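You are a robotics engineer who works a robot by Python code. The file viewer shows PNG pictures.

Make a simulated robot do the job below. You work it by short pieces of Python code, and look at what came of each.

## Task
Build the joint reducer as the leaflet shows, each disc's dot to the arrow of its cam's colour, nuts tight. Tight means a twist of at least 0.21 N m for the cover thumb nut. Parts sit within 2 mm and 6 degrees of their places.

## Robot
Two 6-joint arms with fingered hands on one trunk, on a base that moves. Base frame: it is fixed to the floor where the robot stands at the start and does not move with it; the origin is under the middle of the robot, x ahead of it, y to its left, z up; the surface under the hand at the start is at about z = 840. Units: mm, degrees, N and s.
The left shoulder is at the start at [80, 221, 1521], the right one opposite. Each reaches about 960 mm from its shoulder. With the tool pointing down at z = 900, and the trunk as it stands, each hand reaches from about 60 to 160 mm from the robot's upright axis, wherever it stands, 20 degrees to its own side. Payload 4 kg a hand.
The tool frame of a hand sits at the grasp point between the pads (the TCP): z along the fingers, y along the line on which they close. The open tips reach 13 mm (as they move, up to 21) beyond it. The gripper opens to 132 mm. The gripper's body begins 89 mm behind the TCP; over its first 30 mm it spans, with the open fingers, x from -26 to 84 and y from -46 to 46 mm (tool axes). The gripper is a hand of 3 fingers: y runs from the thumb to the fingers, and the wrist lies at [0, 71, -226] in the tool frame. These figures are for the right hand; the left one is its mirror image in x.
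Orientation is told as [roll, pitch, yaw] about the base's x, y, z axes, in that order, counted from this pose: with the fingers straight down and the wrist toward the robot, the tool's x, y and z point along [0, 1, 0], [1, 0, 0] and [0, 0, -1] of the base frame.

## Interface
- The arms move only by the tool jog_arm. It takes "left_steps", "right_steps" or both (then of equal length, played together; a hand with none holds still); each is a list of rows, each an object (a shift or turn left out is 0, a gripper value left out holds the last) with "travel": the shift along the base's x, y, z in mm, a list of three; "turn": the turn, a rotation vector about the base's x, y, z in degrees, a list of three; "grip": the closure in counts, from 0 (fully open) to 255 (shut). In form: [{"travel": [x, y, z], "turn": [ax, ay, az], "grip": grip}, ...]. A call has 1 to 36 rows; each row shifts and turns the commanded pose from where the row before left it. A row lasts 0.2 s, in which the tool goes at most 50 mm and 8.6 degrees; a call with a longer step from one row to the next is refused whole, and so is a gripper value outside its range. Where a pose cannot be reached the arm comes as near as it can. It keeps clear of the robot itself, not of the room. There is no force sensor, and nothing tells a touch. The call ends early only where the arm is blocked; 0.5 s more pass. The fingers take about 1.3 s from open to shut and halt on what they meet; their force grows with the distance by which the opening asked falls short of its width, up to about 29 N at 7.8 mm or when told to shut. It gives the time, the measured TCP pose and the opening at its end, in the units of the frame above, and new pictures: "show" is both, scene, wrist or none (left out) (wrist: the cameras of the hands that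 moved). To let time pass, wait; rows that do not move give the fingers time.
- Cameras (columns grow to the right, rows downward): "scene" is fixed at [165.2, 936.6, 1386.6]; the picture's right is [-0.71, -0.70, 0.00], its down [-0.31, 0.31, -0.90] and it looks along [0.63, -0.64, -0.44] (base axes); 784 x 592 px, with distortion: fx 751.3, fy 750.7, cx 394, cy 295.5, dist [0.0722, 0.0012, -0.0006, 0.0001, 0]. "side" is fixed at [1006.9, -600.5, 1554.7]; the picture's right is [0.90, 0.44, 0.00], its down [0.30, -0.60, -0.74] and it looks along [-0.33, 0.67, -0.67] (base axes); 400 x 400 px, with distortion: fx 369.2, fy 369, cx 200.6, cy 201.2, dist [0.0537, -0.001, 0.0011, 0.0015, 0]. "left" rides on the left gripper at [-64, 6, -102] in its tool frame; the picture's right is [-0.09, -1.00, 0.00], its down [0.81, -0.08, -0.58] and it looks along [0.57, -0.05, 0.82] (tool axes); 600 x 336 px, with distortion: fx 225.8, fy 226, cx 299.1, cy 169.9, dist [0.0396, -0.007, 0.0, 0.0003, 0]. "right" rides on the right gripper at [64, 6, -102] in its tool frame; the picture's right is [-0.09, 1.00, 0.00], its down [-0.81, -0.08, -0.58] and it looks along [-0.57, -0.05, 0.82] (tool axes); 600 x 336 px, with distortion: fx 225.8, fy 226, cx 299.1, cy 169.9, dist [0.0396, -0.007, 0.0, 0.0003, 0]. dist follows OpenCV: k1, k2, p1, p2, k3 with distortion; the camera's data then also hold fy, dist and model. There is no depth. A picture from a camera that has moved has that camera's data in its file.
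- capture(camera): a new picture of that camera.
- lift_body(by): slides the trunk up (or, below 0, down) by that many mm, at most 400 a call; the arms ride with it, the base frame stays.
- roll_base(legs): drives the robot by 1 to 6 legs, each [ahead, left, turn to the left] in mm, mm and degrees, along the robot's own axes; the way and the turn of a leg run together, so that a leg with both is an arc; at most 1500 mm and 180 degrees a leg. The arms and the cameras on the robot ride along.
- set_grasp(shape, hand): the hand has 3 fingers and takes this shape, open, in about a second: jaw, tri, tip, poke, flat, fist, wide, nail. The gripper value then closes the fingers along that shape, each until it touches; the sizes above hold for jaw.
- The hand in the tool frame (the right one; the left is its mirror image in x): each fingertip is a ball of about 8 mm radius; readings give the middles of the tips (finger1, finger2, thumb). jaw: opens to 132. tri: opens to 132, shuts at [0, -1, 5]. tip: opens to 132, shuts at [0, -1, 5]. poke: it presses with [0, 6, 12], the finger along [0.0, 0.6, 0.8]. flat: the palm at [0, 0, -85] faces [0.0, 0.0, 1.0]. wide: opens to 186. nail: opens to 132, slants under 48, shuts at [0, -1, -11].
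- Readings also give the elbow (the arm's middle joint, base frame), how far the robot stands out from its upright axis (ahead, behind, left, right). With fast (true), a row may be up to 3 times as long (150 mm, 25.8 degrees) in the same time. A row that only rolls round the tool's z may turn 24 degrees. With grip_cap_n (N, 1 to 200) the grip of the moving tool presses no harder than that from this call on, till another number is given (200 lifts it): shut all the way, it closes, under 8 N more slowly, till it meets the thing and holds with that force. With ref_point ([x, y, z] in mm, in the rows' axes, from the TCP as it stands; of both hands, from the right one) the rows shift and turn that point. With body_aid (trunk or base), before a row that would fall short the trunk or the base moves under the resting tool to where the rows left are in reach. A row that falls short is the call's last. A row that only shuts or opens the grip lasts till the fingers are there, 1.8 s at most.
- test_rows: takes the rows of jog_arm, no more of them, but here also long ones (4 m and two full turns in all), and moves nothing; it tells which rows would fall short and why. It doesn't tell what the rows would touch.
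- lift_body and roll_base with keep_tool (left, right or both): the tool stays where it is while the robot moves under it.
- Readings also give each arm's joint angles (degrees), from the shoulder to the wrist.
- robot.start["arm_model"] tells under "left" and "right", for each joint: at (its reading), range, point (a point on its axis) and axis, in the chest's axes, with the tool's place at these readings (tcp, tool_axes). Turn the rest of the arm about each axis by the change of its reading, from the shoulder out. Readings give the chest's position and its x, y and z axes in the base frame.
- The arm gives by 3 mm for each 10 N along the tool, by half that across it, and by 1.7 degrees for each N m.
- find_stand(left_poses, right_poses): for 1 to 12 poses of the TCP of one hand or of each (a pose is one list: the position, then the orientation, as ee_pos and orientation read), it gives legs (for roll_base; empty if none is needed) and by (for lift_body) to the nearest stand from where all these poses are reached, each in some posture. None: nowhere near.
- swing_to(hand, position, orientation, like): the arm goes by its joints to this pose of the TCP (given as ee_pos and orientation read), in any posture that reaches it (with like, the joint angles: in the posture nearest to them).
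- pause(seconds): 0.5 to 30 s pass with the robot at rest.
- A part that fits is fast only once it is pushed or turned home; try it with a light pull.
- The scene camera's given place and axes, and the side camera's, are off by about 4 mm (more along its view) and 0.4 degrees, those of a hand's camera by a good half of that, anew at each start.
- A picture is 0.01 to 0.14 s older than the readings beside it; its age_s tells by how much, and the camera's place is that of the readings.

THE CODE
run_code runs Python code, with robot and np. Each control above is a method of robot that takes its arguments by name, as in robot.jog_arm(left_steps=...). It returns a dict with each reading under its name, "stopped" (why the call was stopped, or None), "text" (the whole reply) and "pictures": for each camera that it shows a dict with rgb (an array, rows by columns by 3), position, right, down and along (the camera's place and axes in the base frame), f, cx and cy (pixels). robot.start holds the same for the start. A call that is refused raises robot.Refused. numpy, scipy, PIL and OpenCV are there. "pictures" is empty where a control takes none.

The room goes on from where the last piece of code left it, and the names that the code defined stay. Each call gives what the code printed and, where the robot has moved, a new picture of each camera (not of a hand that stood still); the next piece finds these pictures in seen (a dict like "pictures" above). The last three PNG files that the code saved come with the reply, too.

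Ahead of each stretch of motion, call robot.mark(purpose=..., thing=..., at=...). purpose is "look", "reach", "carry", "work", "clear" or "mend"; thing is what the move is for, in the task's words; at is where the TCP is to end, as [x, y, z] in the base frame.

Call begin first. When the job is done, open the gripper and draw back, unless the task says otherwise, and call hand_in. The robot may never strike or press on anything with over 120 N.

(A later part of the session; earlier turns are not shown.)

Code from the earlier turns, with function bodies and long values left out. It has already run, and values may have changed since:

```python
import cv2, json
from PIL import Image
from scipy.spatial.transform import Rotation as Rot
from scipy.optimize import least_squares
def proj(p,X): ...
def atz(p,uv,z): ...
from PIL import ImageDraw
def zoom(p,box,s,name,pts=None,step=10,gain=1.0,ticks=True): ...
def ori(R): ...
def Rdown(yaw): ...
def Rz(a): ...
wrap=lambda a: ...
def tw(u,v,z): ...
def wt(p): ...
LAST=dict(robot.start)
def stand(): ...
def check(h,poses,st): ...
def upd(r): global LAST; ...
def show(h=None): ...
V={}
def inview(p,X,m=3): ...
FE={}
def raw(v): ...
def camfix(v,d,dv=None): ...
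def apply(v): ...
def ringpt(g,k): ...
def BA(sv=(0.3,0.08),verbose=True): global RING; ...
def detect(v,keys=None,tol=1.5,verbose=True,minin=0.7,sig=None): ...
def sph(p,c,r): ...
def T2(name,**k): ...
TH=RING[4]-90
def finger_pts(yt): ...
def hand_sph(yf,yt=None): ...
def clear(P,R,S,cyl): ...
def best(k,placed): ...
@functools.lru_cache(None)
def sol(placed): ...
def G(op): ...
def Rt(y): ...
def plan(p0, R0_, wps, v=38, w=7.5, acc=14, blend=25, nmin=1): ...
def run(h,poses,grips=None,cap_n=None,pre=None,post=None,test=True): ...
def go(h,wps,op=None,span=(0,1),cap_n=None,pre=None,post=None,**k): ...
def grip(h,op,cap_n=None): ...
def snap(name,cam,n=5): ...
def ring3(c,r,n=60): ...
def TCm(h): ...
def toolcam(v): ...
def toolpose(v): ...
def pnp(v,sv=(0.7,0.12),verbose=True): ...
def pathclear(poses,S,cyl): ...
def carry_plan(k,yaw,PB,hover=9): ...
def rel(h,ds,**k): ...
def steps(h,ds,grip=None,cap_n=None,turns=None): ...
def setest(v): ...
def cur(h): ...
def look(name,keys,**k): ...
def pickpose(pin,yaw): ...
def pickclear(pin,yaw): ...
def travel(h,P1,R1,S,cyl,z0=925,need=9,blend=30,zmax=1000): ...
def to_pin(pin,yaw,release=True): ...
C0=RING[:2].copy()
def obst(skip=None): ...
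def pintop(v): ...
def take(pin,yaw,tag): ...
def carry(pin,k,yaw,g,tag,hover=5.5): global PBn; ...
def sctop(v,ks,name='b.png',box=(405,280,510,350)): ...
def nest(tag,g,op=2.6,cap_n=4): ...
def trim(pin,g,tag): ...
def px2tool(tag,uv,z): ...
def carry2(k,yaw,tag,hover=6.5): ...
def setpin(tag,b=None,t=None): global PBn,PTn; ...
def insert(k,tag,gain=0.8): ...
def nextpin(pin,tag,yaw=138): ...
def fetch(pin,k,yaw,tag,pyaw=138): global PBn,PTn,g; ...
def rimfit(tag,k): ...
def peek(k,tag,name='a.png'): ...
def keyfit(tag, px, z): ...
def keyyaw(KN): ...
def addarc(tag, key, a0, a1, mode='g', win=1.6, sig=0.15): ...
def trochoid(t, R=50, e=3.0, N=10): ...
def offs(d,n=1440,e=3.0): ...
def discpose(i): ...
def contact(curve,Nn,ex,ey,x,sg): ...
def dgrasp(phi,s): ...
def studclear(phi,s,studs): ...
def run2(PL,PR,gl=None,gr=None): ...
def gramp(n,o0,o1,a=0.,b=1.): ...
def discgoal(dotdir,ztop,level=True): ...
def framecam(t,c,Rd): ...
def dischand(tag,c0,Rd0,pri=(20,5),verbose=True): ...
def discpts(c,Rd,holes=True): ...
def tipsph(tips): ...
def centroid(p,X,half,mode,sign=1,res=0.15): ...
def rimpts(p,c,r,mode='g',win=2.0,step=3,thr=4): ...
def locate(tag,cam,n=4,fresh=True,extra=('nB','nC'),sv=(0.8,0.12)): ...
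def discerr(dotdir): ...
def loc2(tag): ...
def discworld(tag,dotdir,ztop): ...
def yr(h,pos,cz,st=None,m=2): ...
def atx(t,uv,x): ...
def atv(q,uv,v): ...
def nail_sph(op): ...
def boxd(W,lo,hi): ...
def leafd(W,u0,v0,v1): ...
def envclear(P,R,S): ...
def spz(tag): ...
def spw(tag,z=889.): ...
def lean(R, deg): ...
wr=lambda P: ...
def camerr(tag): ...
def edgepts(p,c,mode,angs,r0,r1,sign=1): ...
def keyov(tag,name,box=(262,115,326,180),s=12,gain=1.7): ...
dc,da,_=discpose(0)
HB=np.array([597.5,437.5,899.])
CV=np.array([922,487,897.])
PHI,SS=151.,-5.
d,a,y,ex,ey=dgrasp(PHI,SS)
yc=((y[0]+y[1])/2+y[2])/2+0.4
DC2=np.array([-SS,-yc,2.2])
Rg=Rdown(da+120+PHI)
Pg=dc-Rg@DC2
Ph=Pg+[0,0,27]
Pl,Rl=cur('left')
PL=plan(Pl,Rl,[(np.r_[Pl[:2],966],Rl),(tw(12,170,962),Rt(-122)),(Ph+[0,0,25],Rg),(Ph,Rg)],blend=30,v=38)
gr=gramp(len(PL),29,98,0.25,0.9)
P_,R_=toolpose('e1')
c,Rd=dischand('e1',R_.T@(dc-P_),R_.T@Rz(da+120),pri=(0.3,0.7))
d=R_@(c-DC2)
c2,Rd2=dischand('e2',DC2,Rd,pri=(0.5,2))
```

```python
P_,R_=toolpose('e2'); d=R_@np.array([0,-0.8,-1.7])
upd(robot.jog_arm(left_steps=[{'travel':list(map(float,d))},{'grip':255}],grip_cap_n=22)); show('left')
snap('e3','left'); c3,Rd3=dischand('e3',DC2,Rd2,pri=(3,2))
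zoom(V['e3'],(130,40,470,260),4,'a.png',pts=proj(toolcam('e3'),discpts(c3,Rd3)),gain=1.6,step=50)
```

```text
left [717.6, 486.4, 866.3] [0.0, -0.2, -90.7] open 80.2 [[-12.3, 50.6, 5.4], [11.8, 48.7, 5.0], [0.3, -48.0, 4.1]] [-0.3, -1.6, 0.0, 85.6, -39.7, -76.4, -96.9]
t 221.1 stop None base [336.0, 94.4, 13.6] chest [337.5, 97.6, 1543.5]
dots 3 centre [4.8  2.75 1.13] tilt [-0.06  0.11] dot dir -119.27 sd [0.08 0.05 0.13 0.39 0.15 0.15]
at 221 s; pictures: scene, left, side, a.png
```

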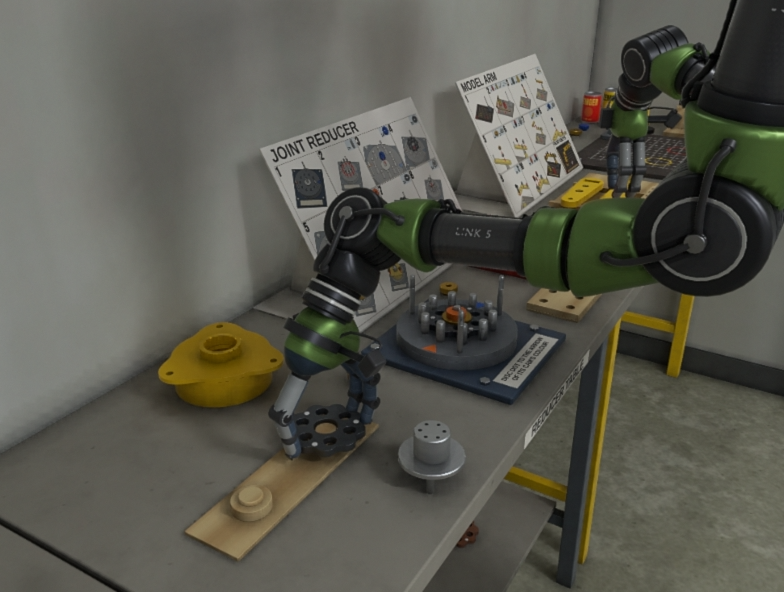

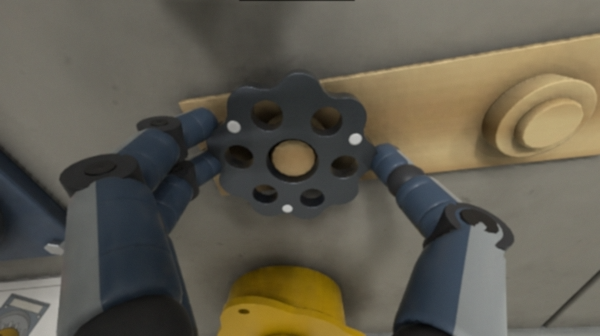

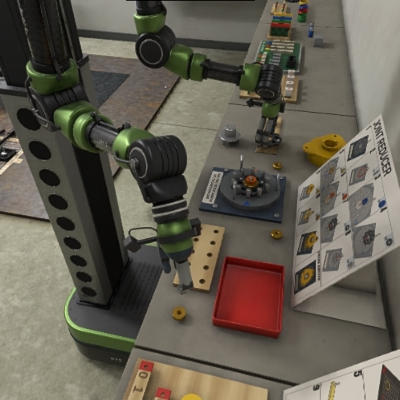

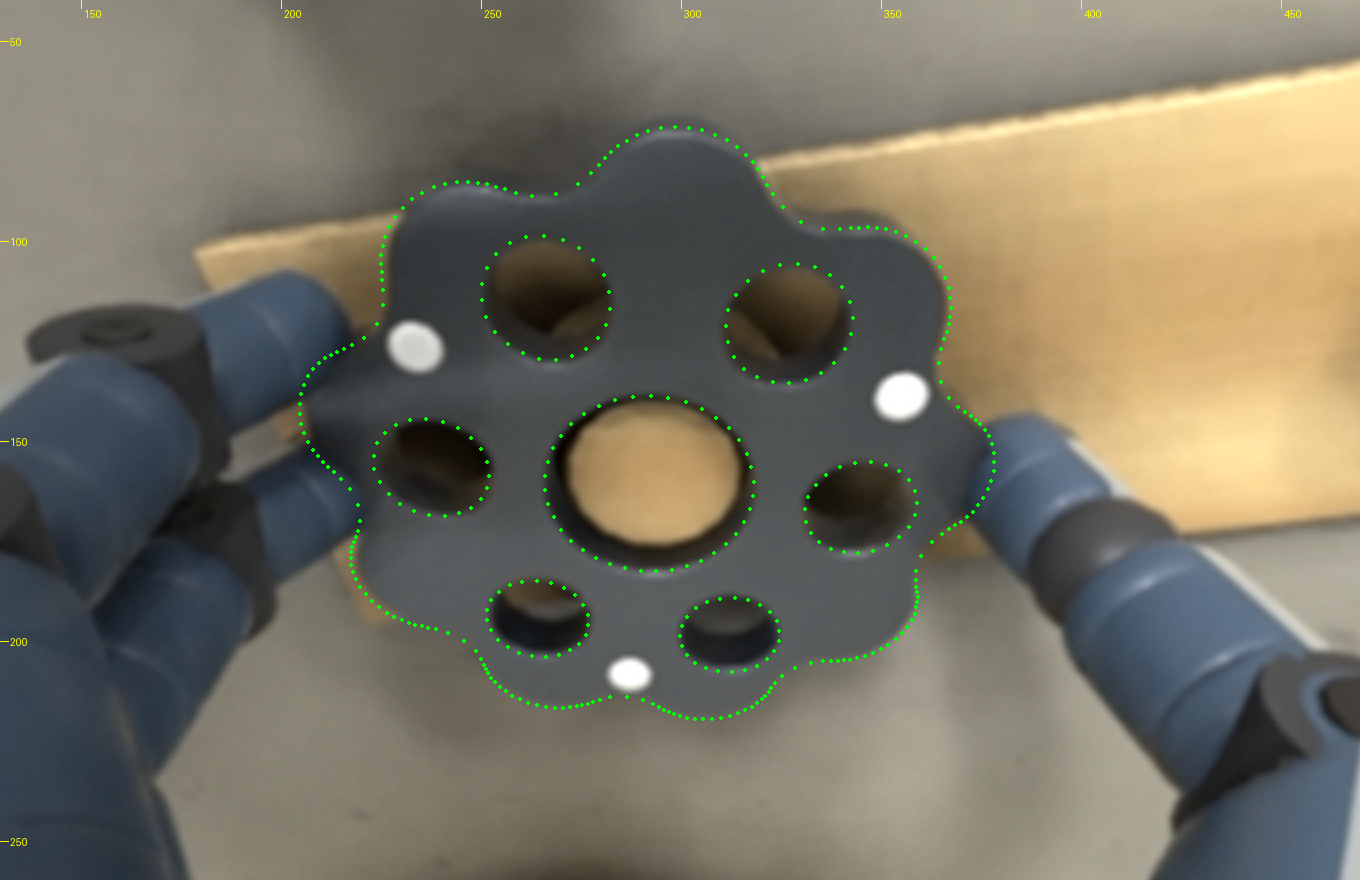

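```python
DCn,DRn=c3.copy(),Rd3.copy()
Pg,Rg,cw,Rw=discgoal(90,918,level=False); print(wt(Pg),ori(Rg)[2]-TH)
Pl,Rl=cur('left')
PL=plan(Pl,Rl,[(Pl+[0,0,40],Rl),(tw(12,150,962),Rt(-111)),(np.r_[Pg[:2],962],Rg),(Pg,Rg)],blend=25,v=32,acc=9)
S=np.vstack([tipsph(LAST['left_fingertips']),np.c_[ring3(DCn+[0,0,4.5],42,24),np.full(24,5)]])
print(len(PL),check('left',PL,stand()),pathclear(PL,S,obst()).round(0))
robot.mark(purpose='carry',thing='second disc',at=[float(Pg[0]),float(Pg[1]),908.])
run('left',PL)
loc2('e4'); DCn,DRn=dischand('e4',DCn,DRn); discerr(90)
zoom(V['e4'],(130,20,470,260),4,'a.png',pts=proj(toolcam('e4'),discpts(DCn,DRn)),gain=1.8,step=50)
```

```text
[ -2.84036605   7.84352372 919.1322477 ] -119.27377153741229
16 ................ [99. 99. 99. 99. 99. 99. 99. 99. 99. 99. 99. 99. 99. 99. 99. 99. 99. 99. 99. 96. 92. 88. 84. 78. 73. 67. 61. 55. 48. 42. 37. 32. 26. 22. 18. 16. 16. 17. 17.
 16. 16. 16. 16. 17. 16. 17. 18. 20. 19. 18. 19. 20. 19. 18. 16. 12. 11. 10.  8.  7.]
left at [757.6 205.4 920.2] err [-0.94 -1.69  1.07] rot [ 0.18  0.26 -0.02] open 79.8 chest 1542.2 t 224.6
locate ['ao', 'bb2', 'bb3', 'nB', 'nC'] rim 62 inl 52 dv [ 0.11 -0.19  0.05  0.07  0.03 -0.01] lm res 0.44
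locate ['ao', 'bb2', 'bb3', 'nB', 'nC'] rim 62 inl 53 dv [ 0.14 -0.18  0.05  0.07  0.04 -0.01] lm res 0.44
dots 3 centre [5.05 3.07 1.52] tilt [1.27 0.3 ] dot dir -119.72 sd [0.08 0.05 0.13 0.36 0.15 0.14]
disc centre off [-1.22 -1.81] top z 919.7 tilt [ 1.59 -0.77] yaw off 0.48 [[-12.3, 50.6, 5.4], [11.8, 48.7, 5.0], [0.3, -48.0, 4.1]]
at 225 s; pictures: scene, left, side, a.png
```

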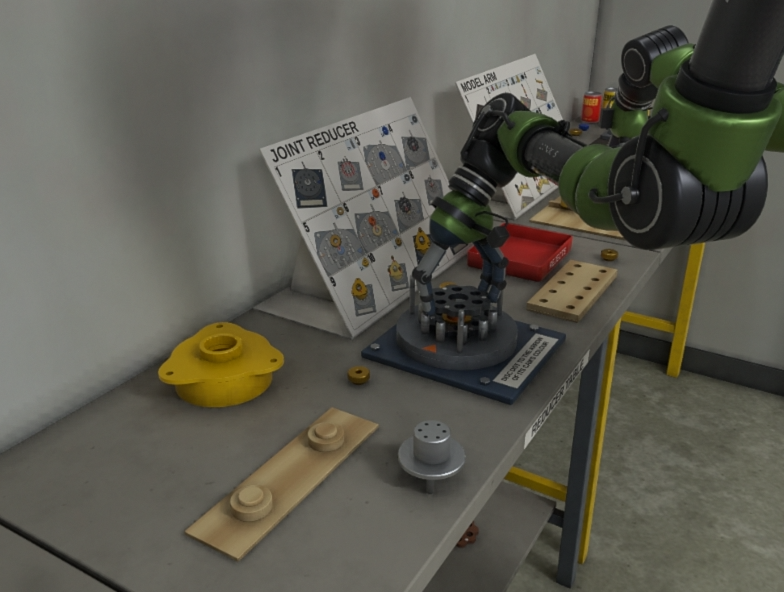

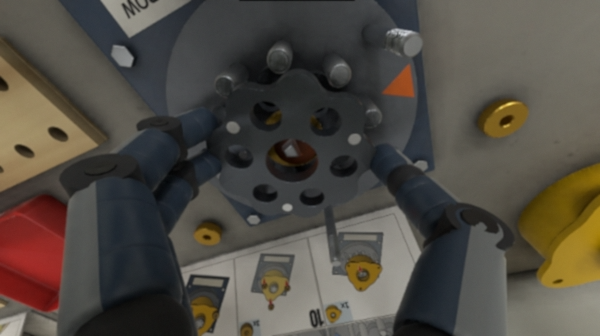

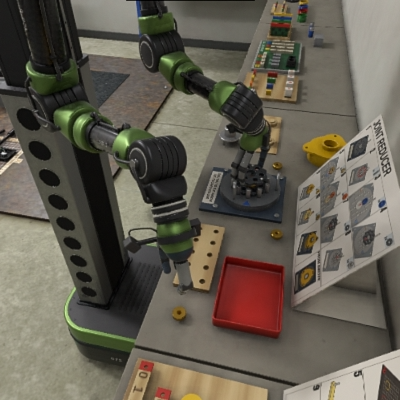

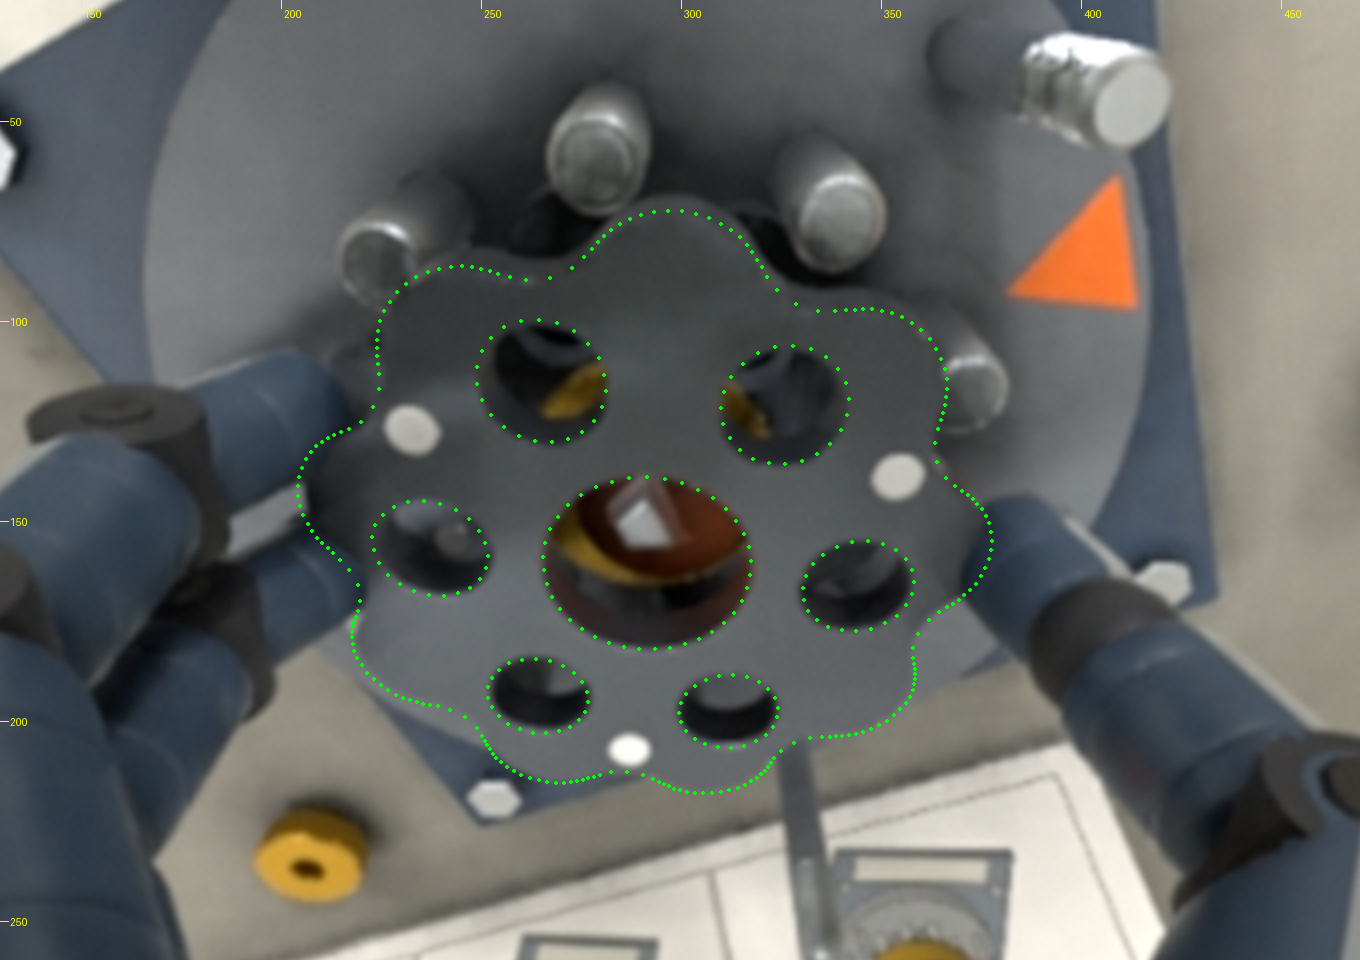

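```python
p=V['o14']; th=np.radians([0,180]); 
E=atz(p,[(269.3,152),(319.4,151),(294.5,129.7),(294.5,172.2),(277,136.5),(312,136),(277,166.5),(311.5,166)],899)
o=least_squares(lambda v:np.linalg.norm(E[:,:2]-v[:2],axis=1)-v[2],[*C0,13.7]); print(wt(np.r_[o.x[:2],899]),o.x[2],o.fun.round(2))
Pg,Rg,cw,Rw=discgoal(90,913,level=True)
P_,R_=cur('left'); d=Pg-P_; rv=Rot.from_matrix(Rg@R_.T).as_rotvec(degrees=True); print(d,rv)
d[:2]*=0.85; rv*=0.85
steps('left',[d*[.6,.6,.4],d*[.4,.4,.6]],turns=[rv*.6,rv*.4])
loc2('e5'); DCn,DRn=dischand('e5',DCn,DRn); discerr(90)
def pinfit():
    P_,R_=cur('left'); W=P_+discpts(DCn,DRn,False)@R_.T
    print('gap to pins',np.round([np.linalg.norm(W[:,:2]-FE[f't{k}'][0][:2],axis=1).min()-5.8 for k in range(10)],1))
pinfit()
zoom(V['e5'],(130,20,470,260),4,'a.png',pts=proj(toolcam('e5'),discpts(DCn,DRn)),gain=1.8,step=50)
```

```text
[  0.13510129   3.08804459 899.        ] 13.747173000081606 [ 0.2   0.22 -0.01 -0.13 -0.39  0.15  0.24 -0.29]
[ 1.21656073  1.86419655 -6.83479642] [-0.77357273 -1.59185429 -0.49726707]
moved [ 1.6  2.1 -6.9] asked [ 1.   1.6 -6.8] at [758.8 207.8 914.3] open 79.8 
locate ['ao', 'bb2', 'nB', 'nC'] rim 62 inl 54 dv [-0.39 -0.77  1.36  0.08  0.08  0.05] lm res 0.61
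locate ['ao', 'bb2', 'nB', 'nC'] rim 61 inl 53 dv [-0.44 -0.73  1.37  0.07  0.06  0.05] lm res 0.6
dots 3 centre [5.03 3.07 1.49] tilt [1.27 0.23] dot dir -119.69 sd [0.08 0.05 0.13 0.36 0.15 0.14]
disc centre off [ 0.18 -0.21] top z 912.8 tilt [ 0.08 -0.31] yaw off -0.07 [[-12.3, 50.6, 5.4], [11.8, 48.7, 5.0], [0.3, -48.0, 4.1]]
gap to pins [0.8 0.8 0.7 0.6 0.6 0.5 0.5 0.4 0.5 0.6]
at 225 s; pictures: scene, left, side, a.png
```

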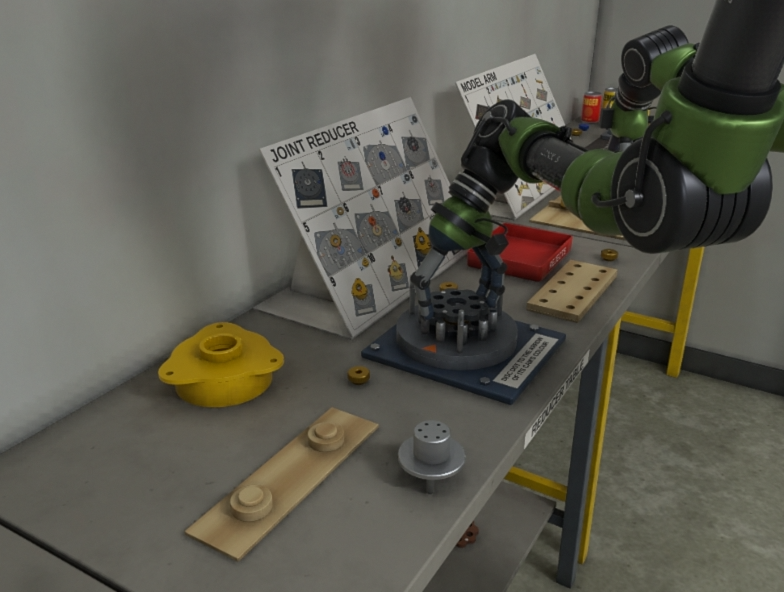

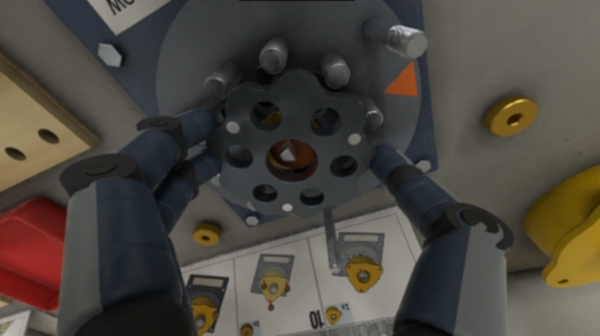

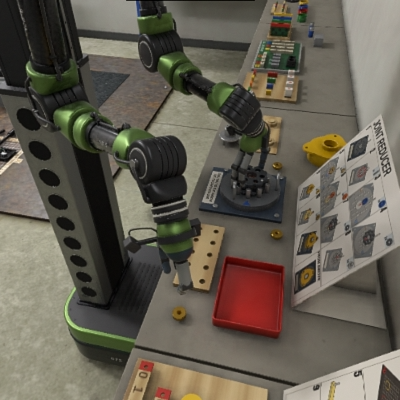

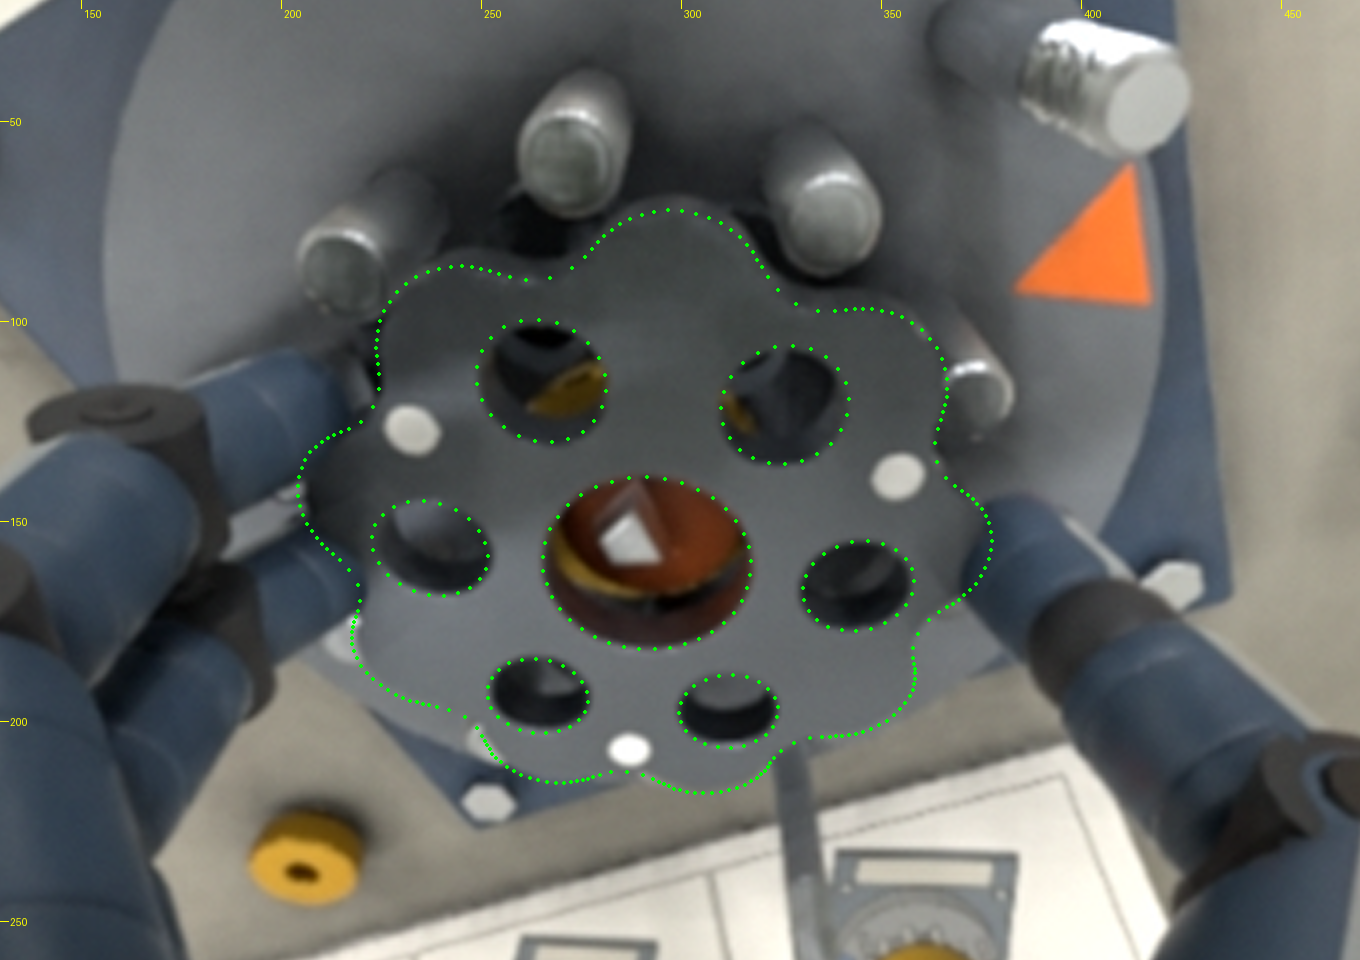

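```python
steps('left',[[-0.1,0.1,-2.5],[0,0,-2.5],[0,0,-2.2]])
loc2('e6'); DCn,DRn=dischand('e6',DCn,DRn); discerr(90); pinfit()
zoom(V['e6'],(130,20,470,260),4,'a.png',pts=proj(toolcam('e6'),discpts(DCn,DRn)),gain=1.8,step=50)
```

```text
moved [-0.5 -0.2 -8.7] asked [-0.1  0.1 -7.2] at [758.1 207.1 905.5] open 79.8 
locate ['ao', 'bb2', 'bb3', 'nB', 'nC'] rim 67 inl 59 dv [-0.82 -0.09  1.    0.14  0.02  0.05] lm res 0.41
locate ['ao', 'bb2', 'bb3', 'nB', 'nC'] rim 67 inl 59 dv [-0.83 -0.09  0.99  0.14  0.01  0.05] lm res 0.39
dots 3 centre [5.04 3.07 1.49] tilt [1.3  0.34] dot dir -119.74 sd [0.08 0.05 0.13 0.36 0.15 0.14]
disc centre off [-0.44  0.49] top z 904.8 tilt [-0.   -0.46] yaw off 0.07 [[-12.3, 50.6, 5.4], [11.8, 48.7, 5.0], [0.3, -48.0, 4.1]]
gap to pins [-0.1  0.   0.5  0.8  1.1  1.3  1.4  1.4  1.2  0.7]
at 226 s; pictures: scene, left, side, a.png
```

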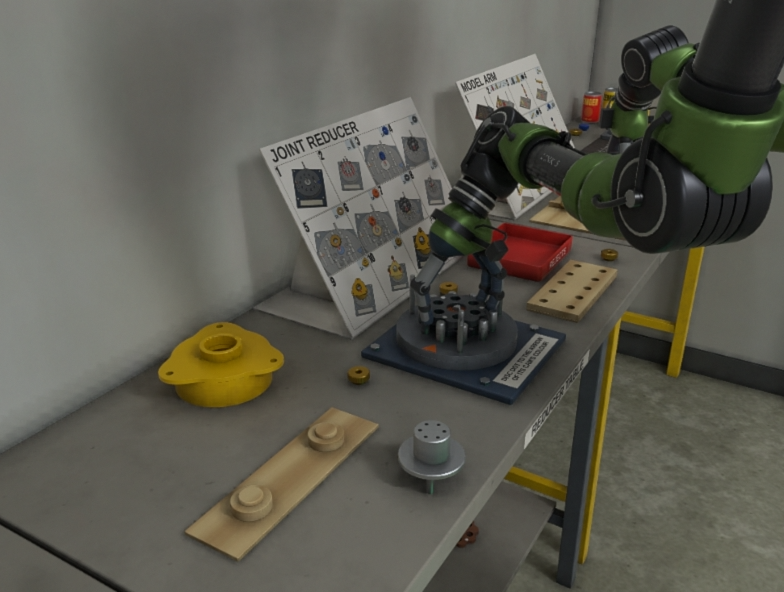

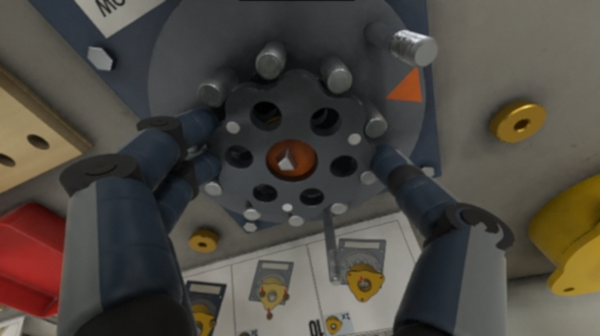

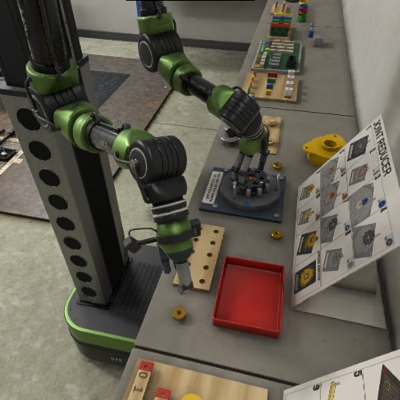

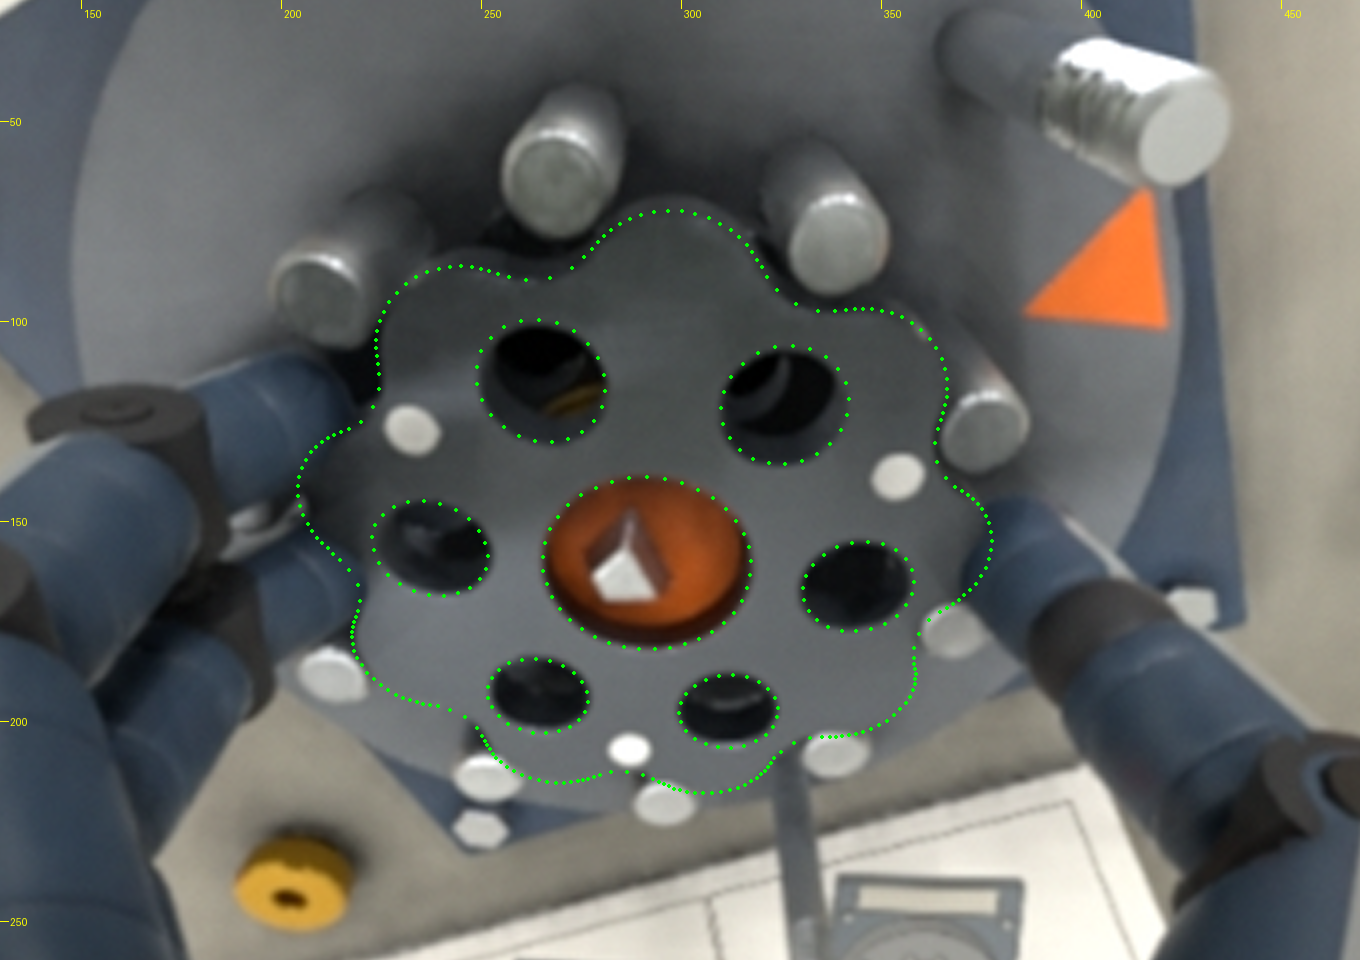

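```python
steps('left',[[0.2,-0.25,-2.7],[0,0,-2.5]])
loc2('e7'); DCn,DRn=dischand('e7',DCn,DRn); discerr(90)
robot.mark(purpose='clear',thing='second disc',at=[758.3,207.,901.])
grip('left',91); loc2('e8'); cw2,Rw2=discworld('e8',90,898.5)
P_,R_=toolpose('e8')
zoom(V['e8'],(130,20,470,260),4,'a.png',pts=proj(V['e8'],discpts(cw2,Rw2)),gain=1.8,step=50)
```

```text
moved [ 1.   1.1 -4.1] asked [ 0.2 -0.2 -5.2] at [759.  209.1 902.1] open 79.6 
locate ['ao', 'bb2', 'nB', 'nC'] rim 66 inl 53 dv [-0.49 -0.76  0.71  0.09  0.02  0.04] lm res 0.38
locate ['ao', 'bb2', 'nB', 'nC'] rim 67 inl 50 dv [-0.49 -0.75  0.72  0.08  0.02  0.04] lm res 0.41
dots 3 centre [4.98 3.04 1.43] tilt [1.37 0.01] dot dir -119.63 sd [0.08 0.05 0.13 0.36 0.15 0.14]
disc centre off [0.08 0.73] top z 901.2 tilt [0.19 0.04] yaw off -0.13 [[-12.3, 50.6, 5.4], [11.8, 48.7, 5.0], [0.3, -48.0, 4.1]]
left opening 89.4 [[-12.0, 55.5, 4.6], [12.7, 51.5, 5.4], [0.2, -53.1, 3.9]] [759.9, 210.5, 902.4] None
locate ['ao', 'bb2', 'nB', 'nC'] rim 68 inl 55 dv [-0.12  0.37 -0.33  0.14  0.    0.01] lm res 0.36
locate ['ao', 'bb2', 'nB', 'nC'] rim 67 inl 53 dv [-0.12  0.37 -0.33  0.14  0.    0.01] lm res 0.4
disc at [  0.1    3.98 899.22] tilt [0.13 1.14] yaw off 0.16
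at 228 s; pictures: scene, left, side, a.png
```

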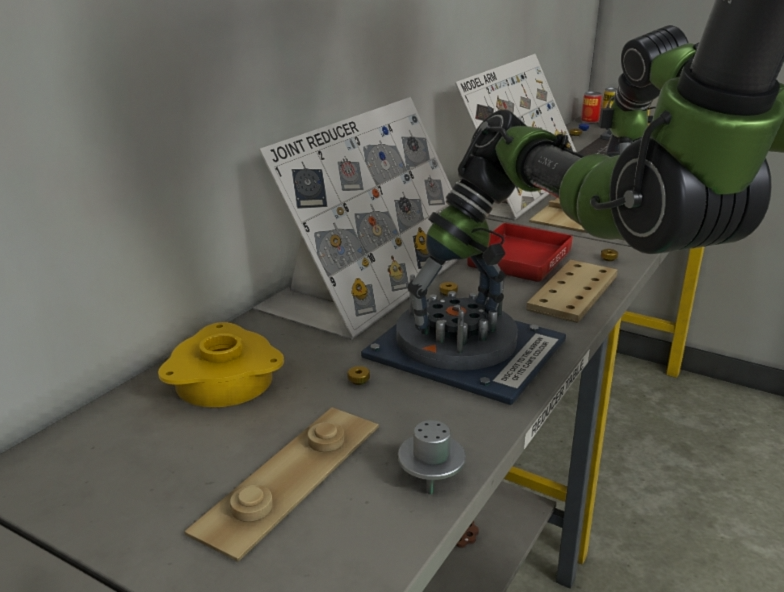

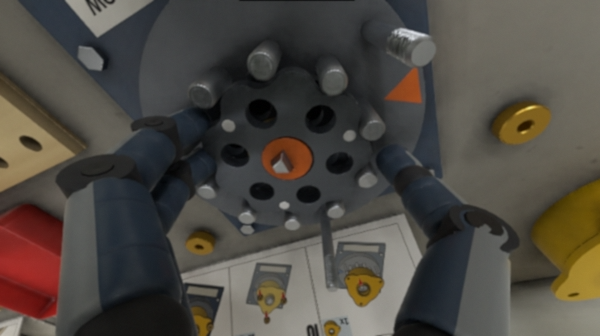

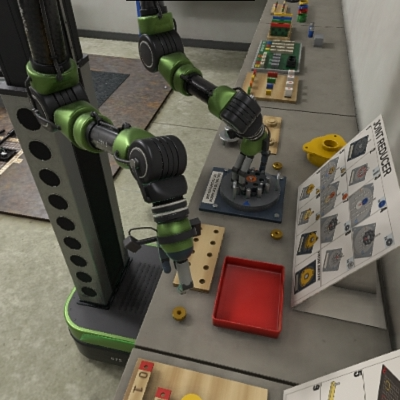

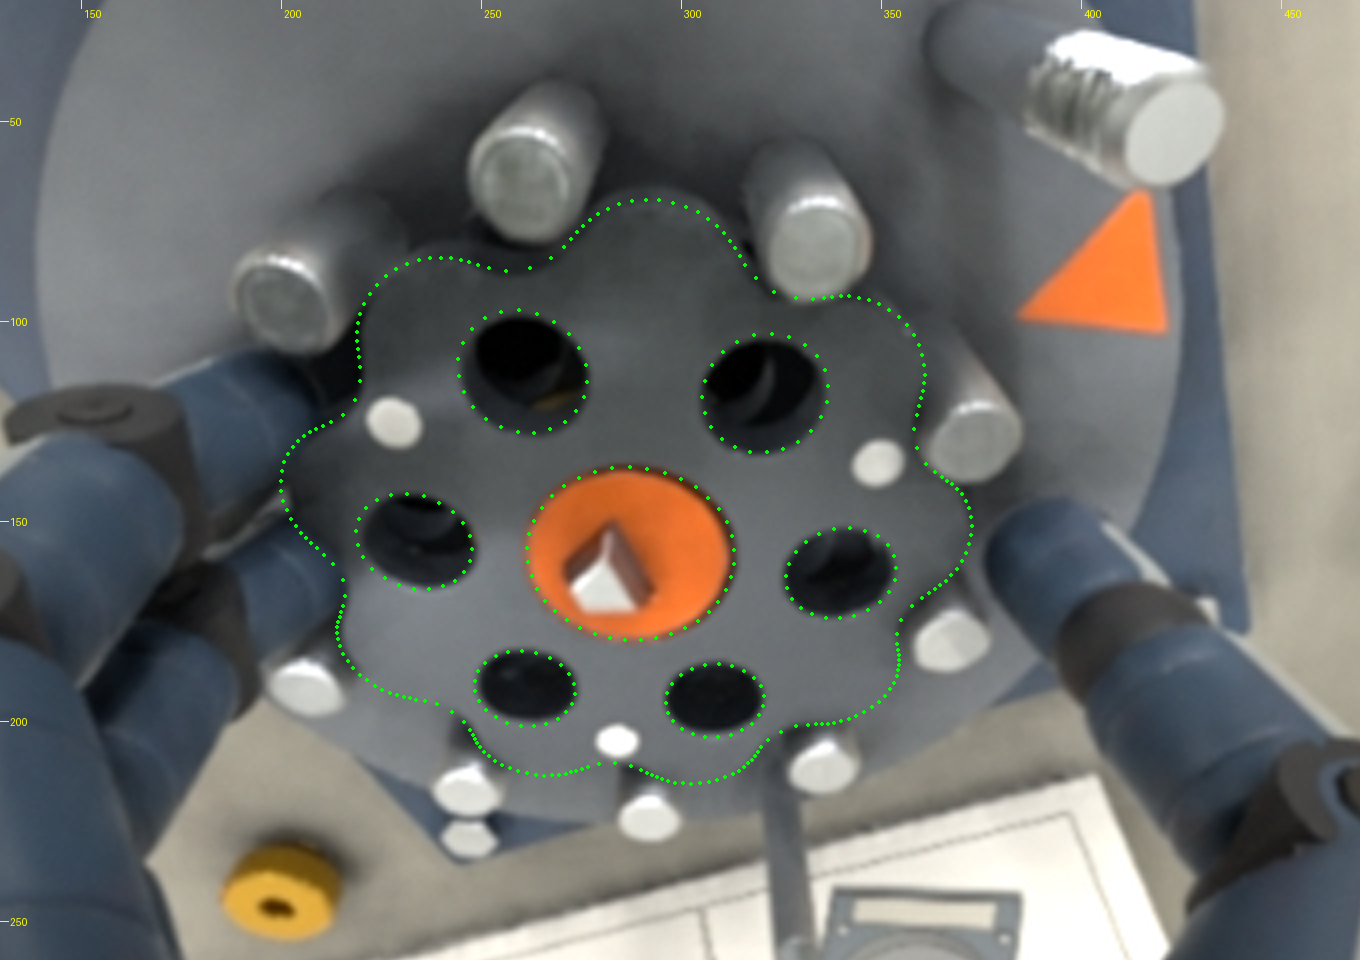

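```python
P_,R_=toolpose('e8'); print(wt(P_))
for tp,r in zip(LAST['left_fingertips'],(7.2,7.2,7.8)):
    W=P_+R_@np.array(tp); ds=np.array([np.linalg.norm(W[:2]-FE[f't{k}'][0][:2])-5.8-r for k in range(10)]); o=np.argsort(ds)[:2]
    print(wt(W).round(1),[(int(k),round(ds[k],1)) for k in o],'disc',round(np.linalg.norm(discpts(cw2,Rw2,False)[:,:2]-W[:2],axis=1).min()-r,1))
snap('sc29','scene',10); snap('sd29','side',10)
zoom(V['sc29'],(385,405,480,505),9,'a.png',gain=1.8)
zoom(V['sd29'],(210,115,250,155),18,'b.png',gain=1.5)
for k in V:
    if V[k]['cam'] in('left','right') and inview(V[k],HB-[0,0,40],20): print(k,V[k]['cam'],proj(V[k],HB).round(0),(V[k]['position']-HB).round(0))
```

```text
[ -1.22630544  10.89140132 901.96103971]
[-39.2 -31.4 897.3] [(4, np.float64(0.3)), (3, np.float64(5.0))] disc 0.2
[-15.7 -40.2 897.1] [(4, np.float64(0.6)), (5, np.float64(5.5))] disc -0.8
[ 25.4  56.8 897.8] [(9, np.float64(3.3)), (0, np.float64(12.7))] disc 4.7
left0 left [[417. 317.]] [  86. -280.  184.]
left1 left [[420. 276.]] [  87. -280.  243.]
left2 left [[363. 199.]] [-219.  -30.  225.]
p2b right [[500. 324.]] [ 217. -300.  113.]
p2c right [[501. 328.]] [ 220. -305.  114.]
p2d right [[502. 328.]] [ 220. -305.  114.]
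p2e right [[502. 328.]] [ 219. -302.  114.]
p2f right [[510. 340.]] [ 219. -301.  102.]
p6b right [[290. 328.]] [ 165. -254.  112.]
p6i right [[291. 343.]] [ 168. -251.   98.]
p7b right [[581. 272.]] [  83. -286.  112.]
p7i right [[599. 289.]] [  83. -286.   97.]
p8b right [[404. 337.]] [ 127. -323.  112.]
p8i right [[410. 353.]] [ 128. -324.   99.]
p9b right [[500. 303.]] [ 184. -252.  114.]
p9i right [[517. 323.]] [ 185. -251.   97.]
c5 right [[384. 327.]] [ 182. -299.  125.]
c6 right [[388. 341.]] [ 183. -299.  111.]
c8 right [[382. 318.]] [ 183. -299.  135.]
s13 right [[491. 309.]] [ 156. -296.  118.]
s14 right [[497. 323.]] [ 154. -297.  105.]
s15 right [[504. 333.]] [ 155. -297.   96.]
s16 right [[506. 336.]] [ 155. -297.   94.]
s17 right [[514. 346.]] [ 156. -297.   86.]
s18 right [[512. 344.]] [ 155. -298.   88.]
s19 right [[511. 344.]] [ 156. -300.   89.]
s20 right [[501. 322.]] [ 160. -297.  108.]
s21 right [[505. 331.]] [ 158. -297.  101.]
s22 right [[502. 330.]] [ 156. -298.  102.]
s23 right [[488. 312.]] [ 156. -300.  119.]
at 228 s; pictures: a.png, b.png
```

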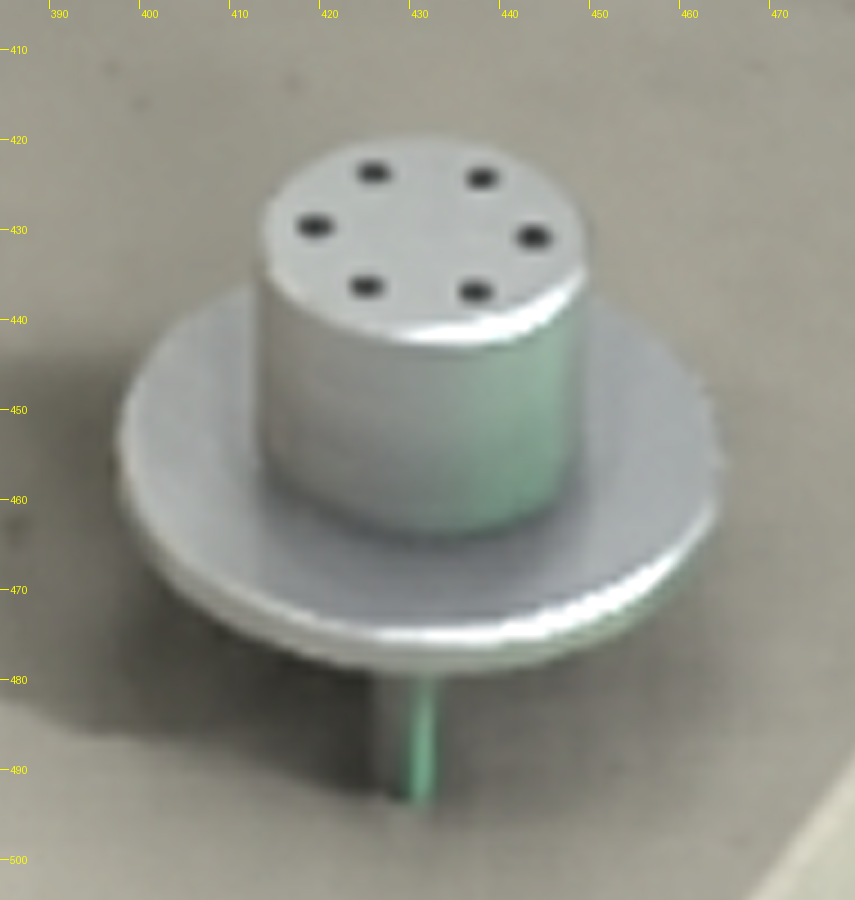

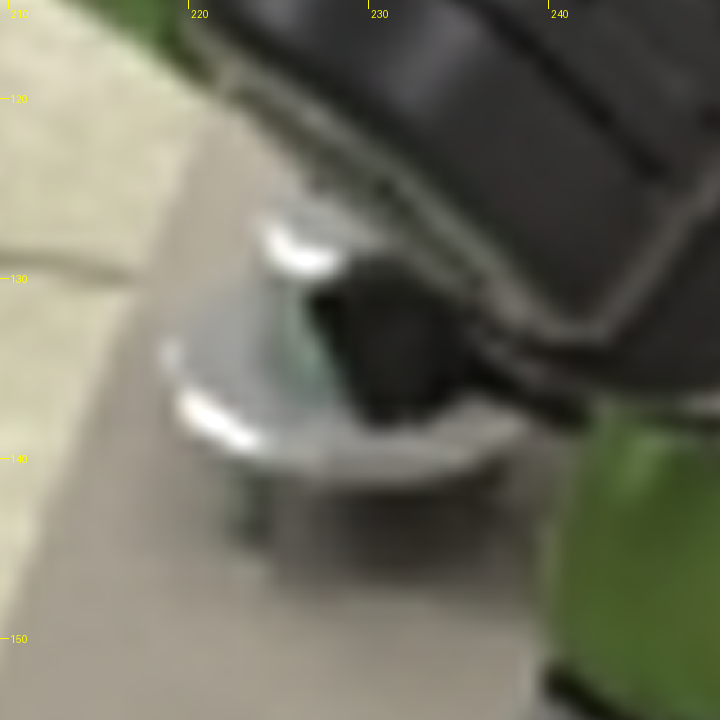

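```python
def leafpt(v,s): # s along slope from bottom
    return tw(141+s*np.sin(np.radians(28.5)),v,842+s*np.cos(np.radians(28.5)))
def leafimg(tag,v0,v1,s0,s1,res=0.15,gain=1.4):
    p=V[tag]; vs=np.arange(v0,v1,-res); ss=np.arange(s1,s0,-res); A,B=np.meshgrid(vs,ss)
    o=leafpt(0,0); ev=leafpt(1,0)-o; es=leafpt(0,1)-o; X=o+A.reshape(-1,1)*ev+B.reshape(-1,1)*es; uv=proj(p,X).astype(np.float32)
    a=cv2.remap(p.get('f32',p['rgb']).astype(np.float32),uv[:,0].reshape(A.shape),uv[:,1].reshape(A.shape),cv2.INTER_CUBIC)
    im=Image.fromarray(np.clip(a*gain,0,255).astype(np.uint8)); ImageDraw.Draw(im).text((5,5),tag,fill=(255,0,0)); return im
Q=leafpt(-305,125); c=[]
for k in V:
    if inview(V[k],Q,15):
        u=proj(V[k],np.array([Q,leafpt(-295,125),leafpt(-305,135)])); c.append((round(abs(np.linalg.det(u[1:]-u[0]))**.5/10,2),k))
c.sort(reverse=True); print(c[:25])
ims=[leafimg(k,-245,-365,75,175,res=0.3) for _,k in c[:12]]
W=Image.new('RGB',(400*4,334*3))
for i,im in enumerate(ims): W.paste(im,(400*(i%4),334*(i//4)))
W.save('a.png')
leafimg('sc29',65,-365,0,295,res=0.3).save('b.png')
```

```text
[(np.float64(8.55), 's7'), (np.float64(4.52), 'right1'), (np.float64(1.19), 's2'), (np.float64(1.18), 's1'), (np.float64(0.92), 'right3'), (np.float64(0.41), 'scene3'), (np.float64(0.41), 'scene2'), (np.float64(0.41), 'scene1'), (np.float64(0.41), 'scene0'), (np.float64(0.41), 'sc9'), (np.float64(0.41), 'sc6'), (np.float64(0.41), 'sc29'), (np.float64(0.41), 'sc28'), (np.float64(0.41), 'sc27'), (np.float64(0.41), 'sc26'), (np.float64(0.41), 'sc25'), (np.float64(0.41), 'sc24'), (np.float64(0.41), 'sc23'), (np.float64(0.41), 'sc22'), (np.float64(0.41), 'sc21'), (np.float64(0.41), 'sc20'), (np.float64(0.41), 'sc17'), (np.float64(0.41), 'sc16'), (np.float64(0.41), 'sc15'), (np.float64(0.41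), 'sc14')]
at 228 s; pictures: a.png, b.png
```

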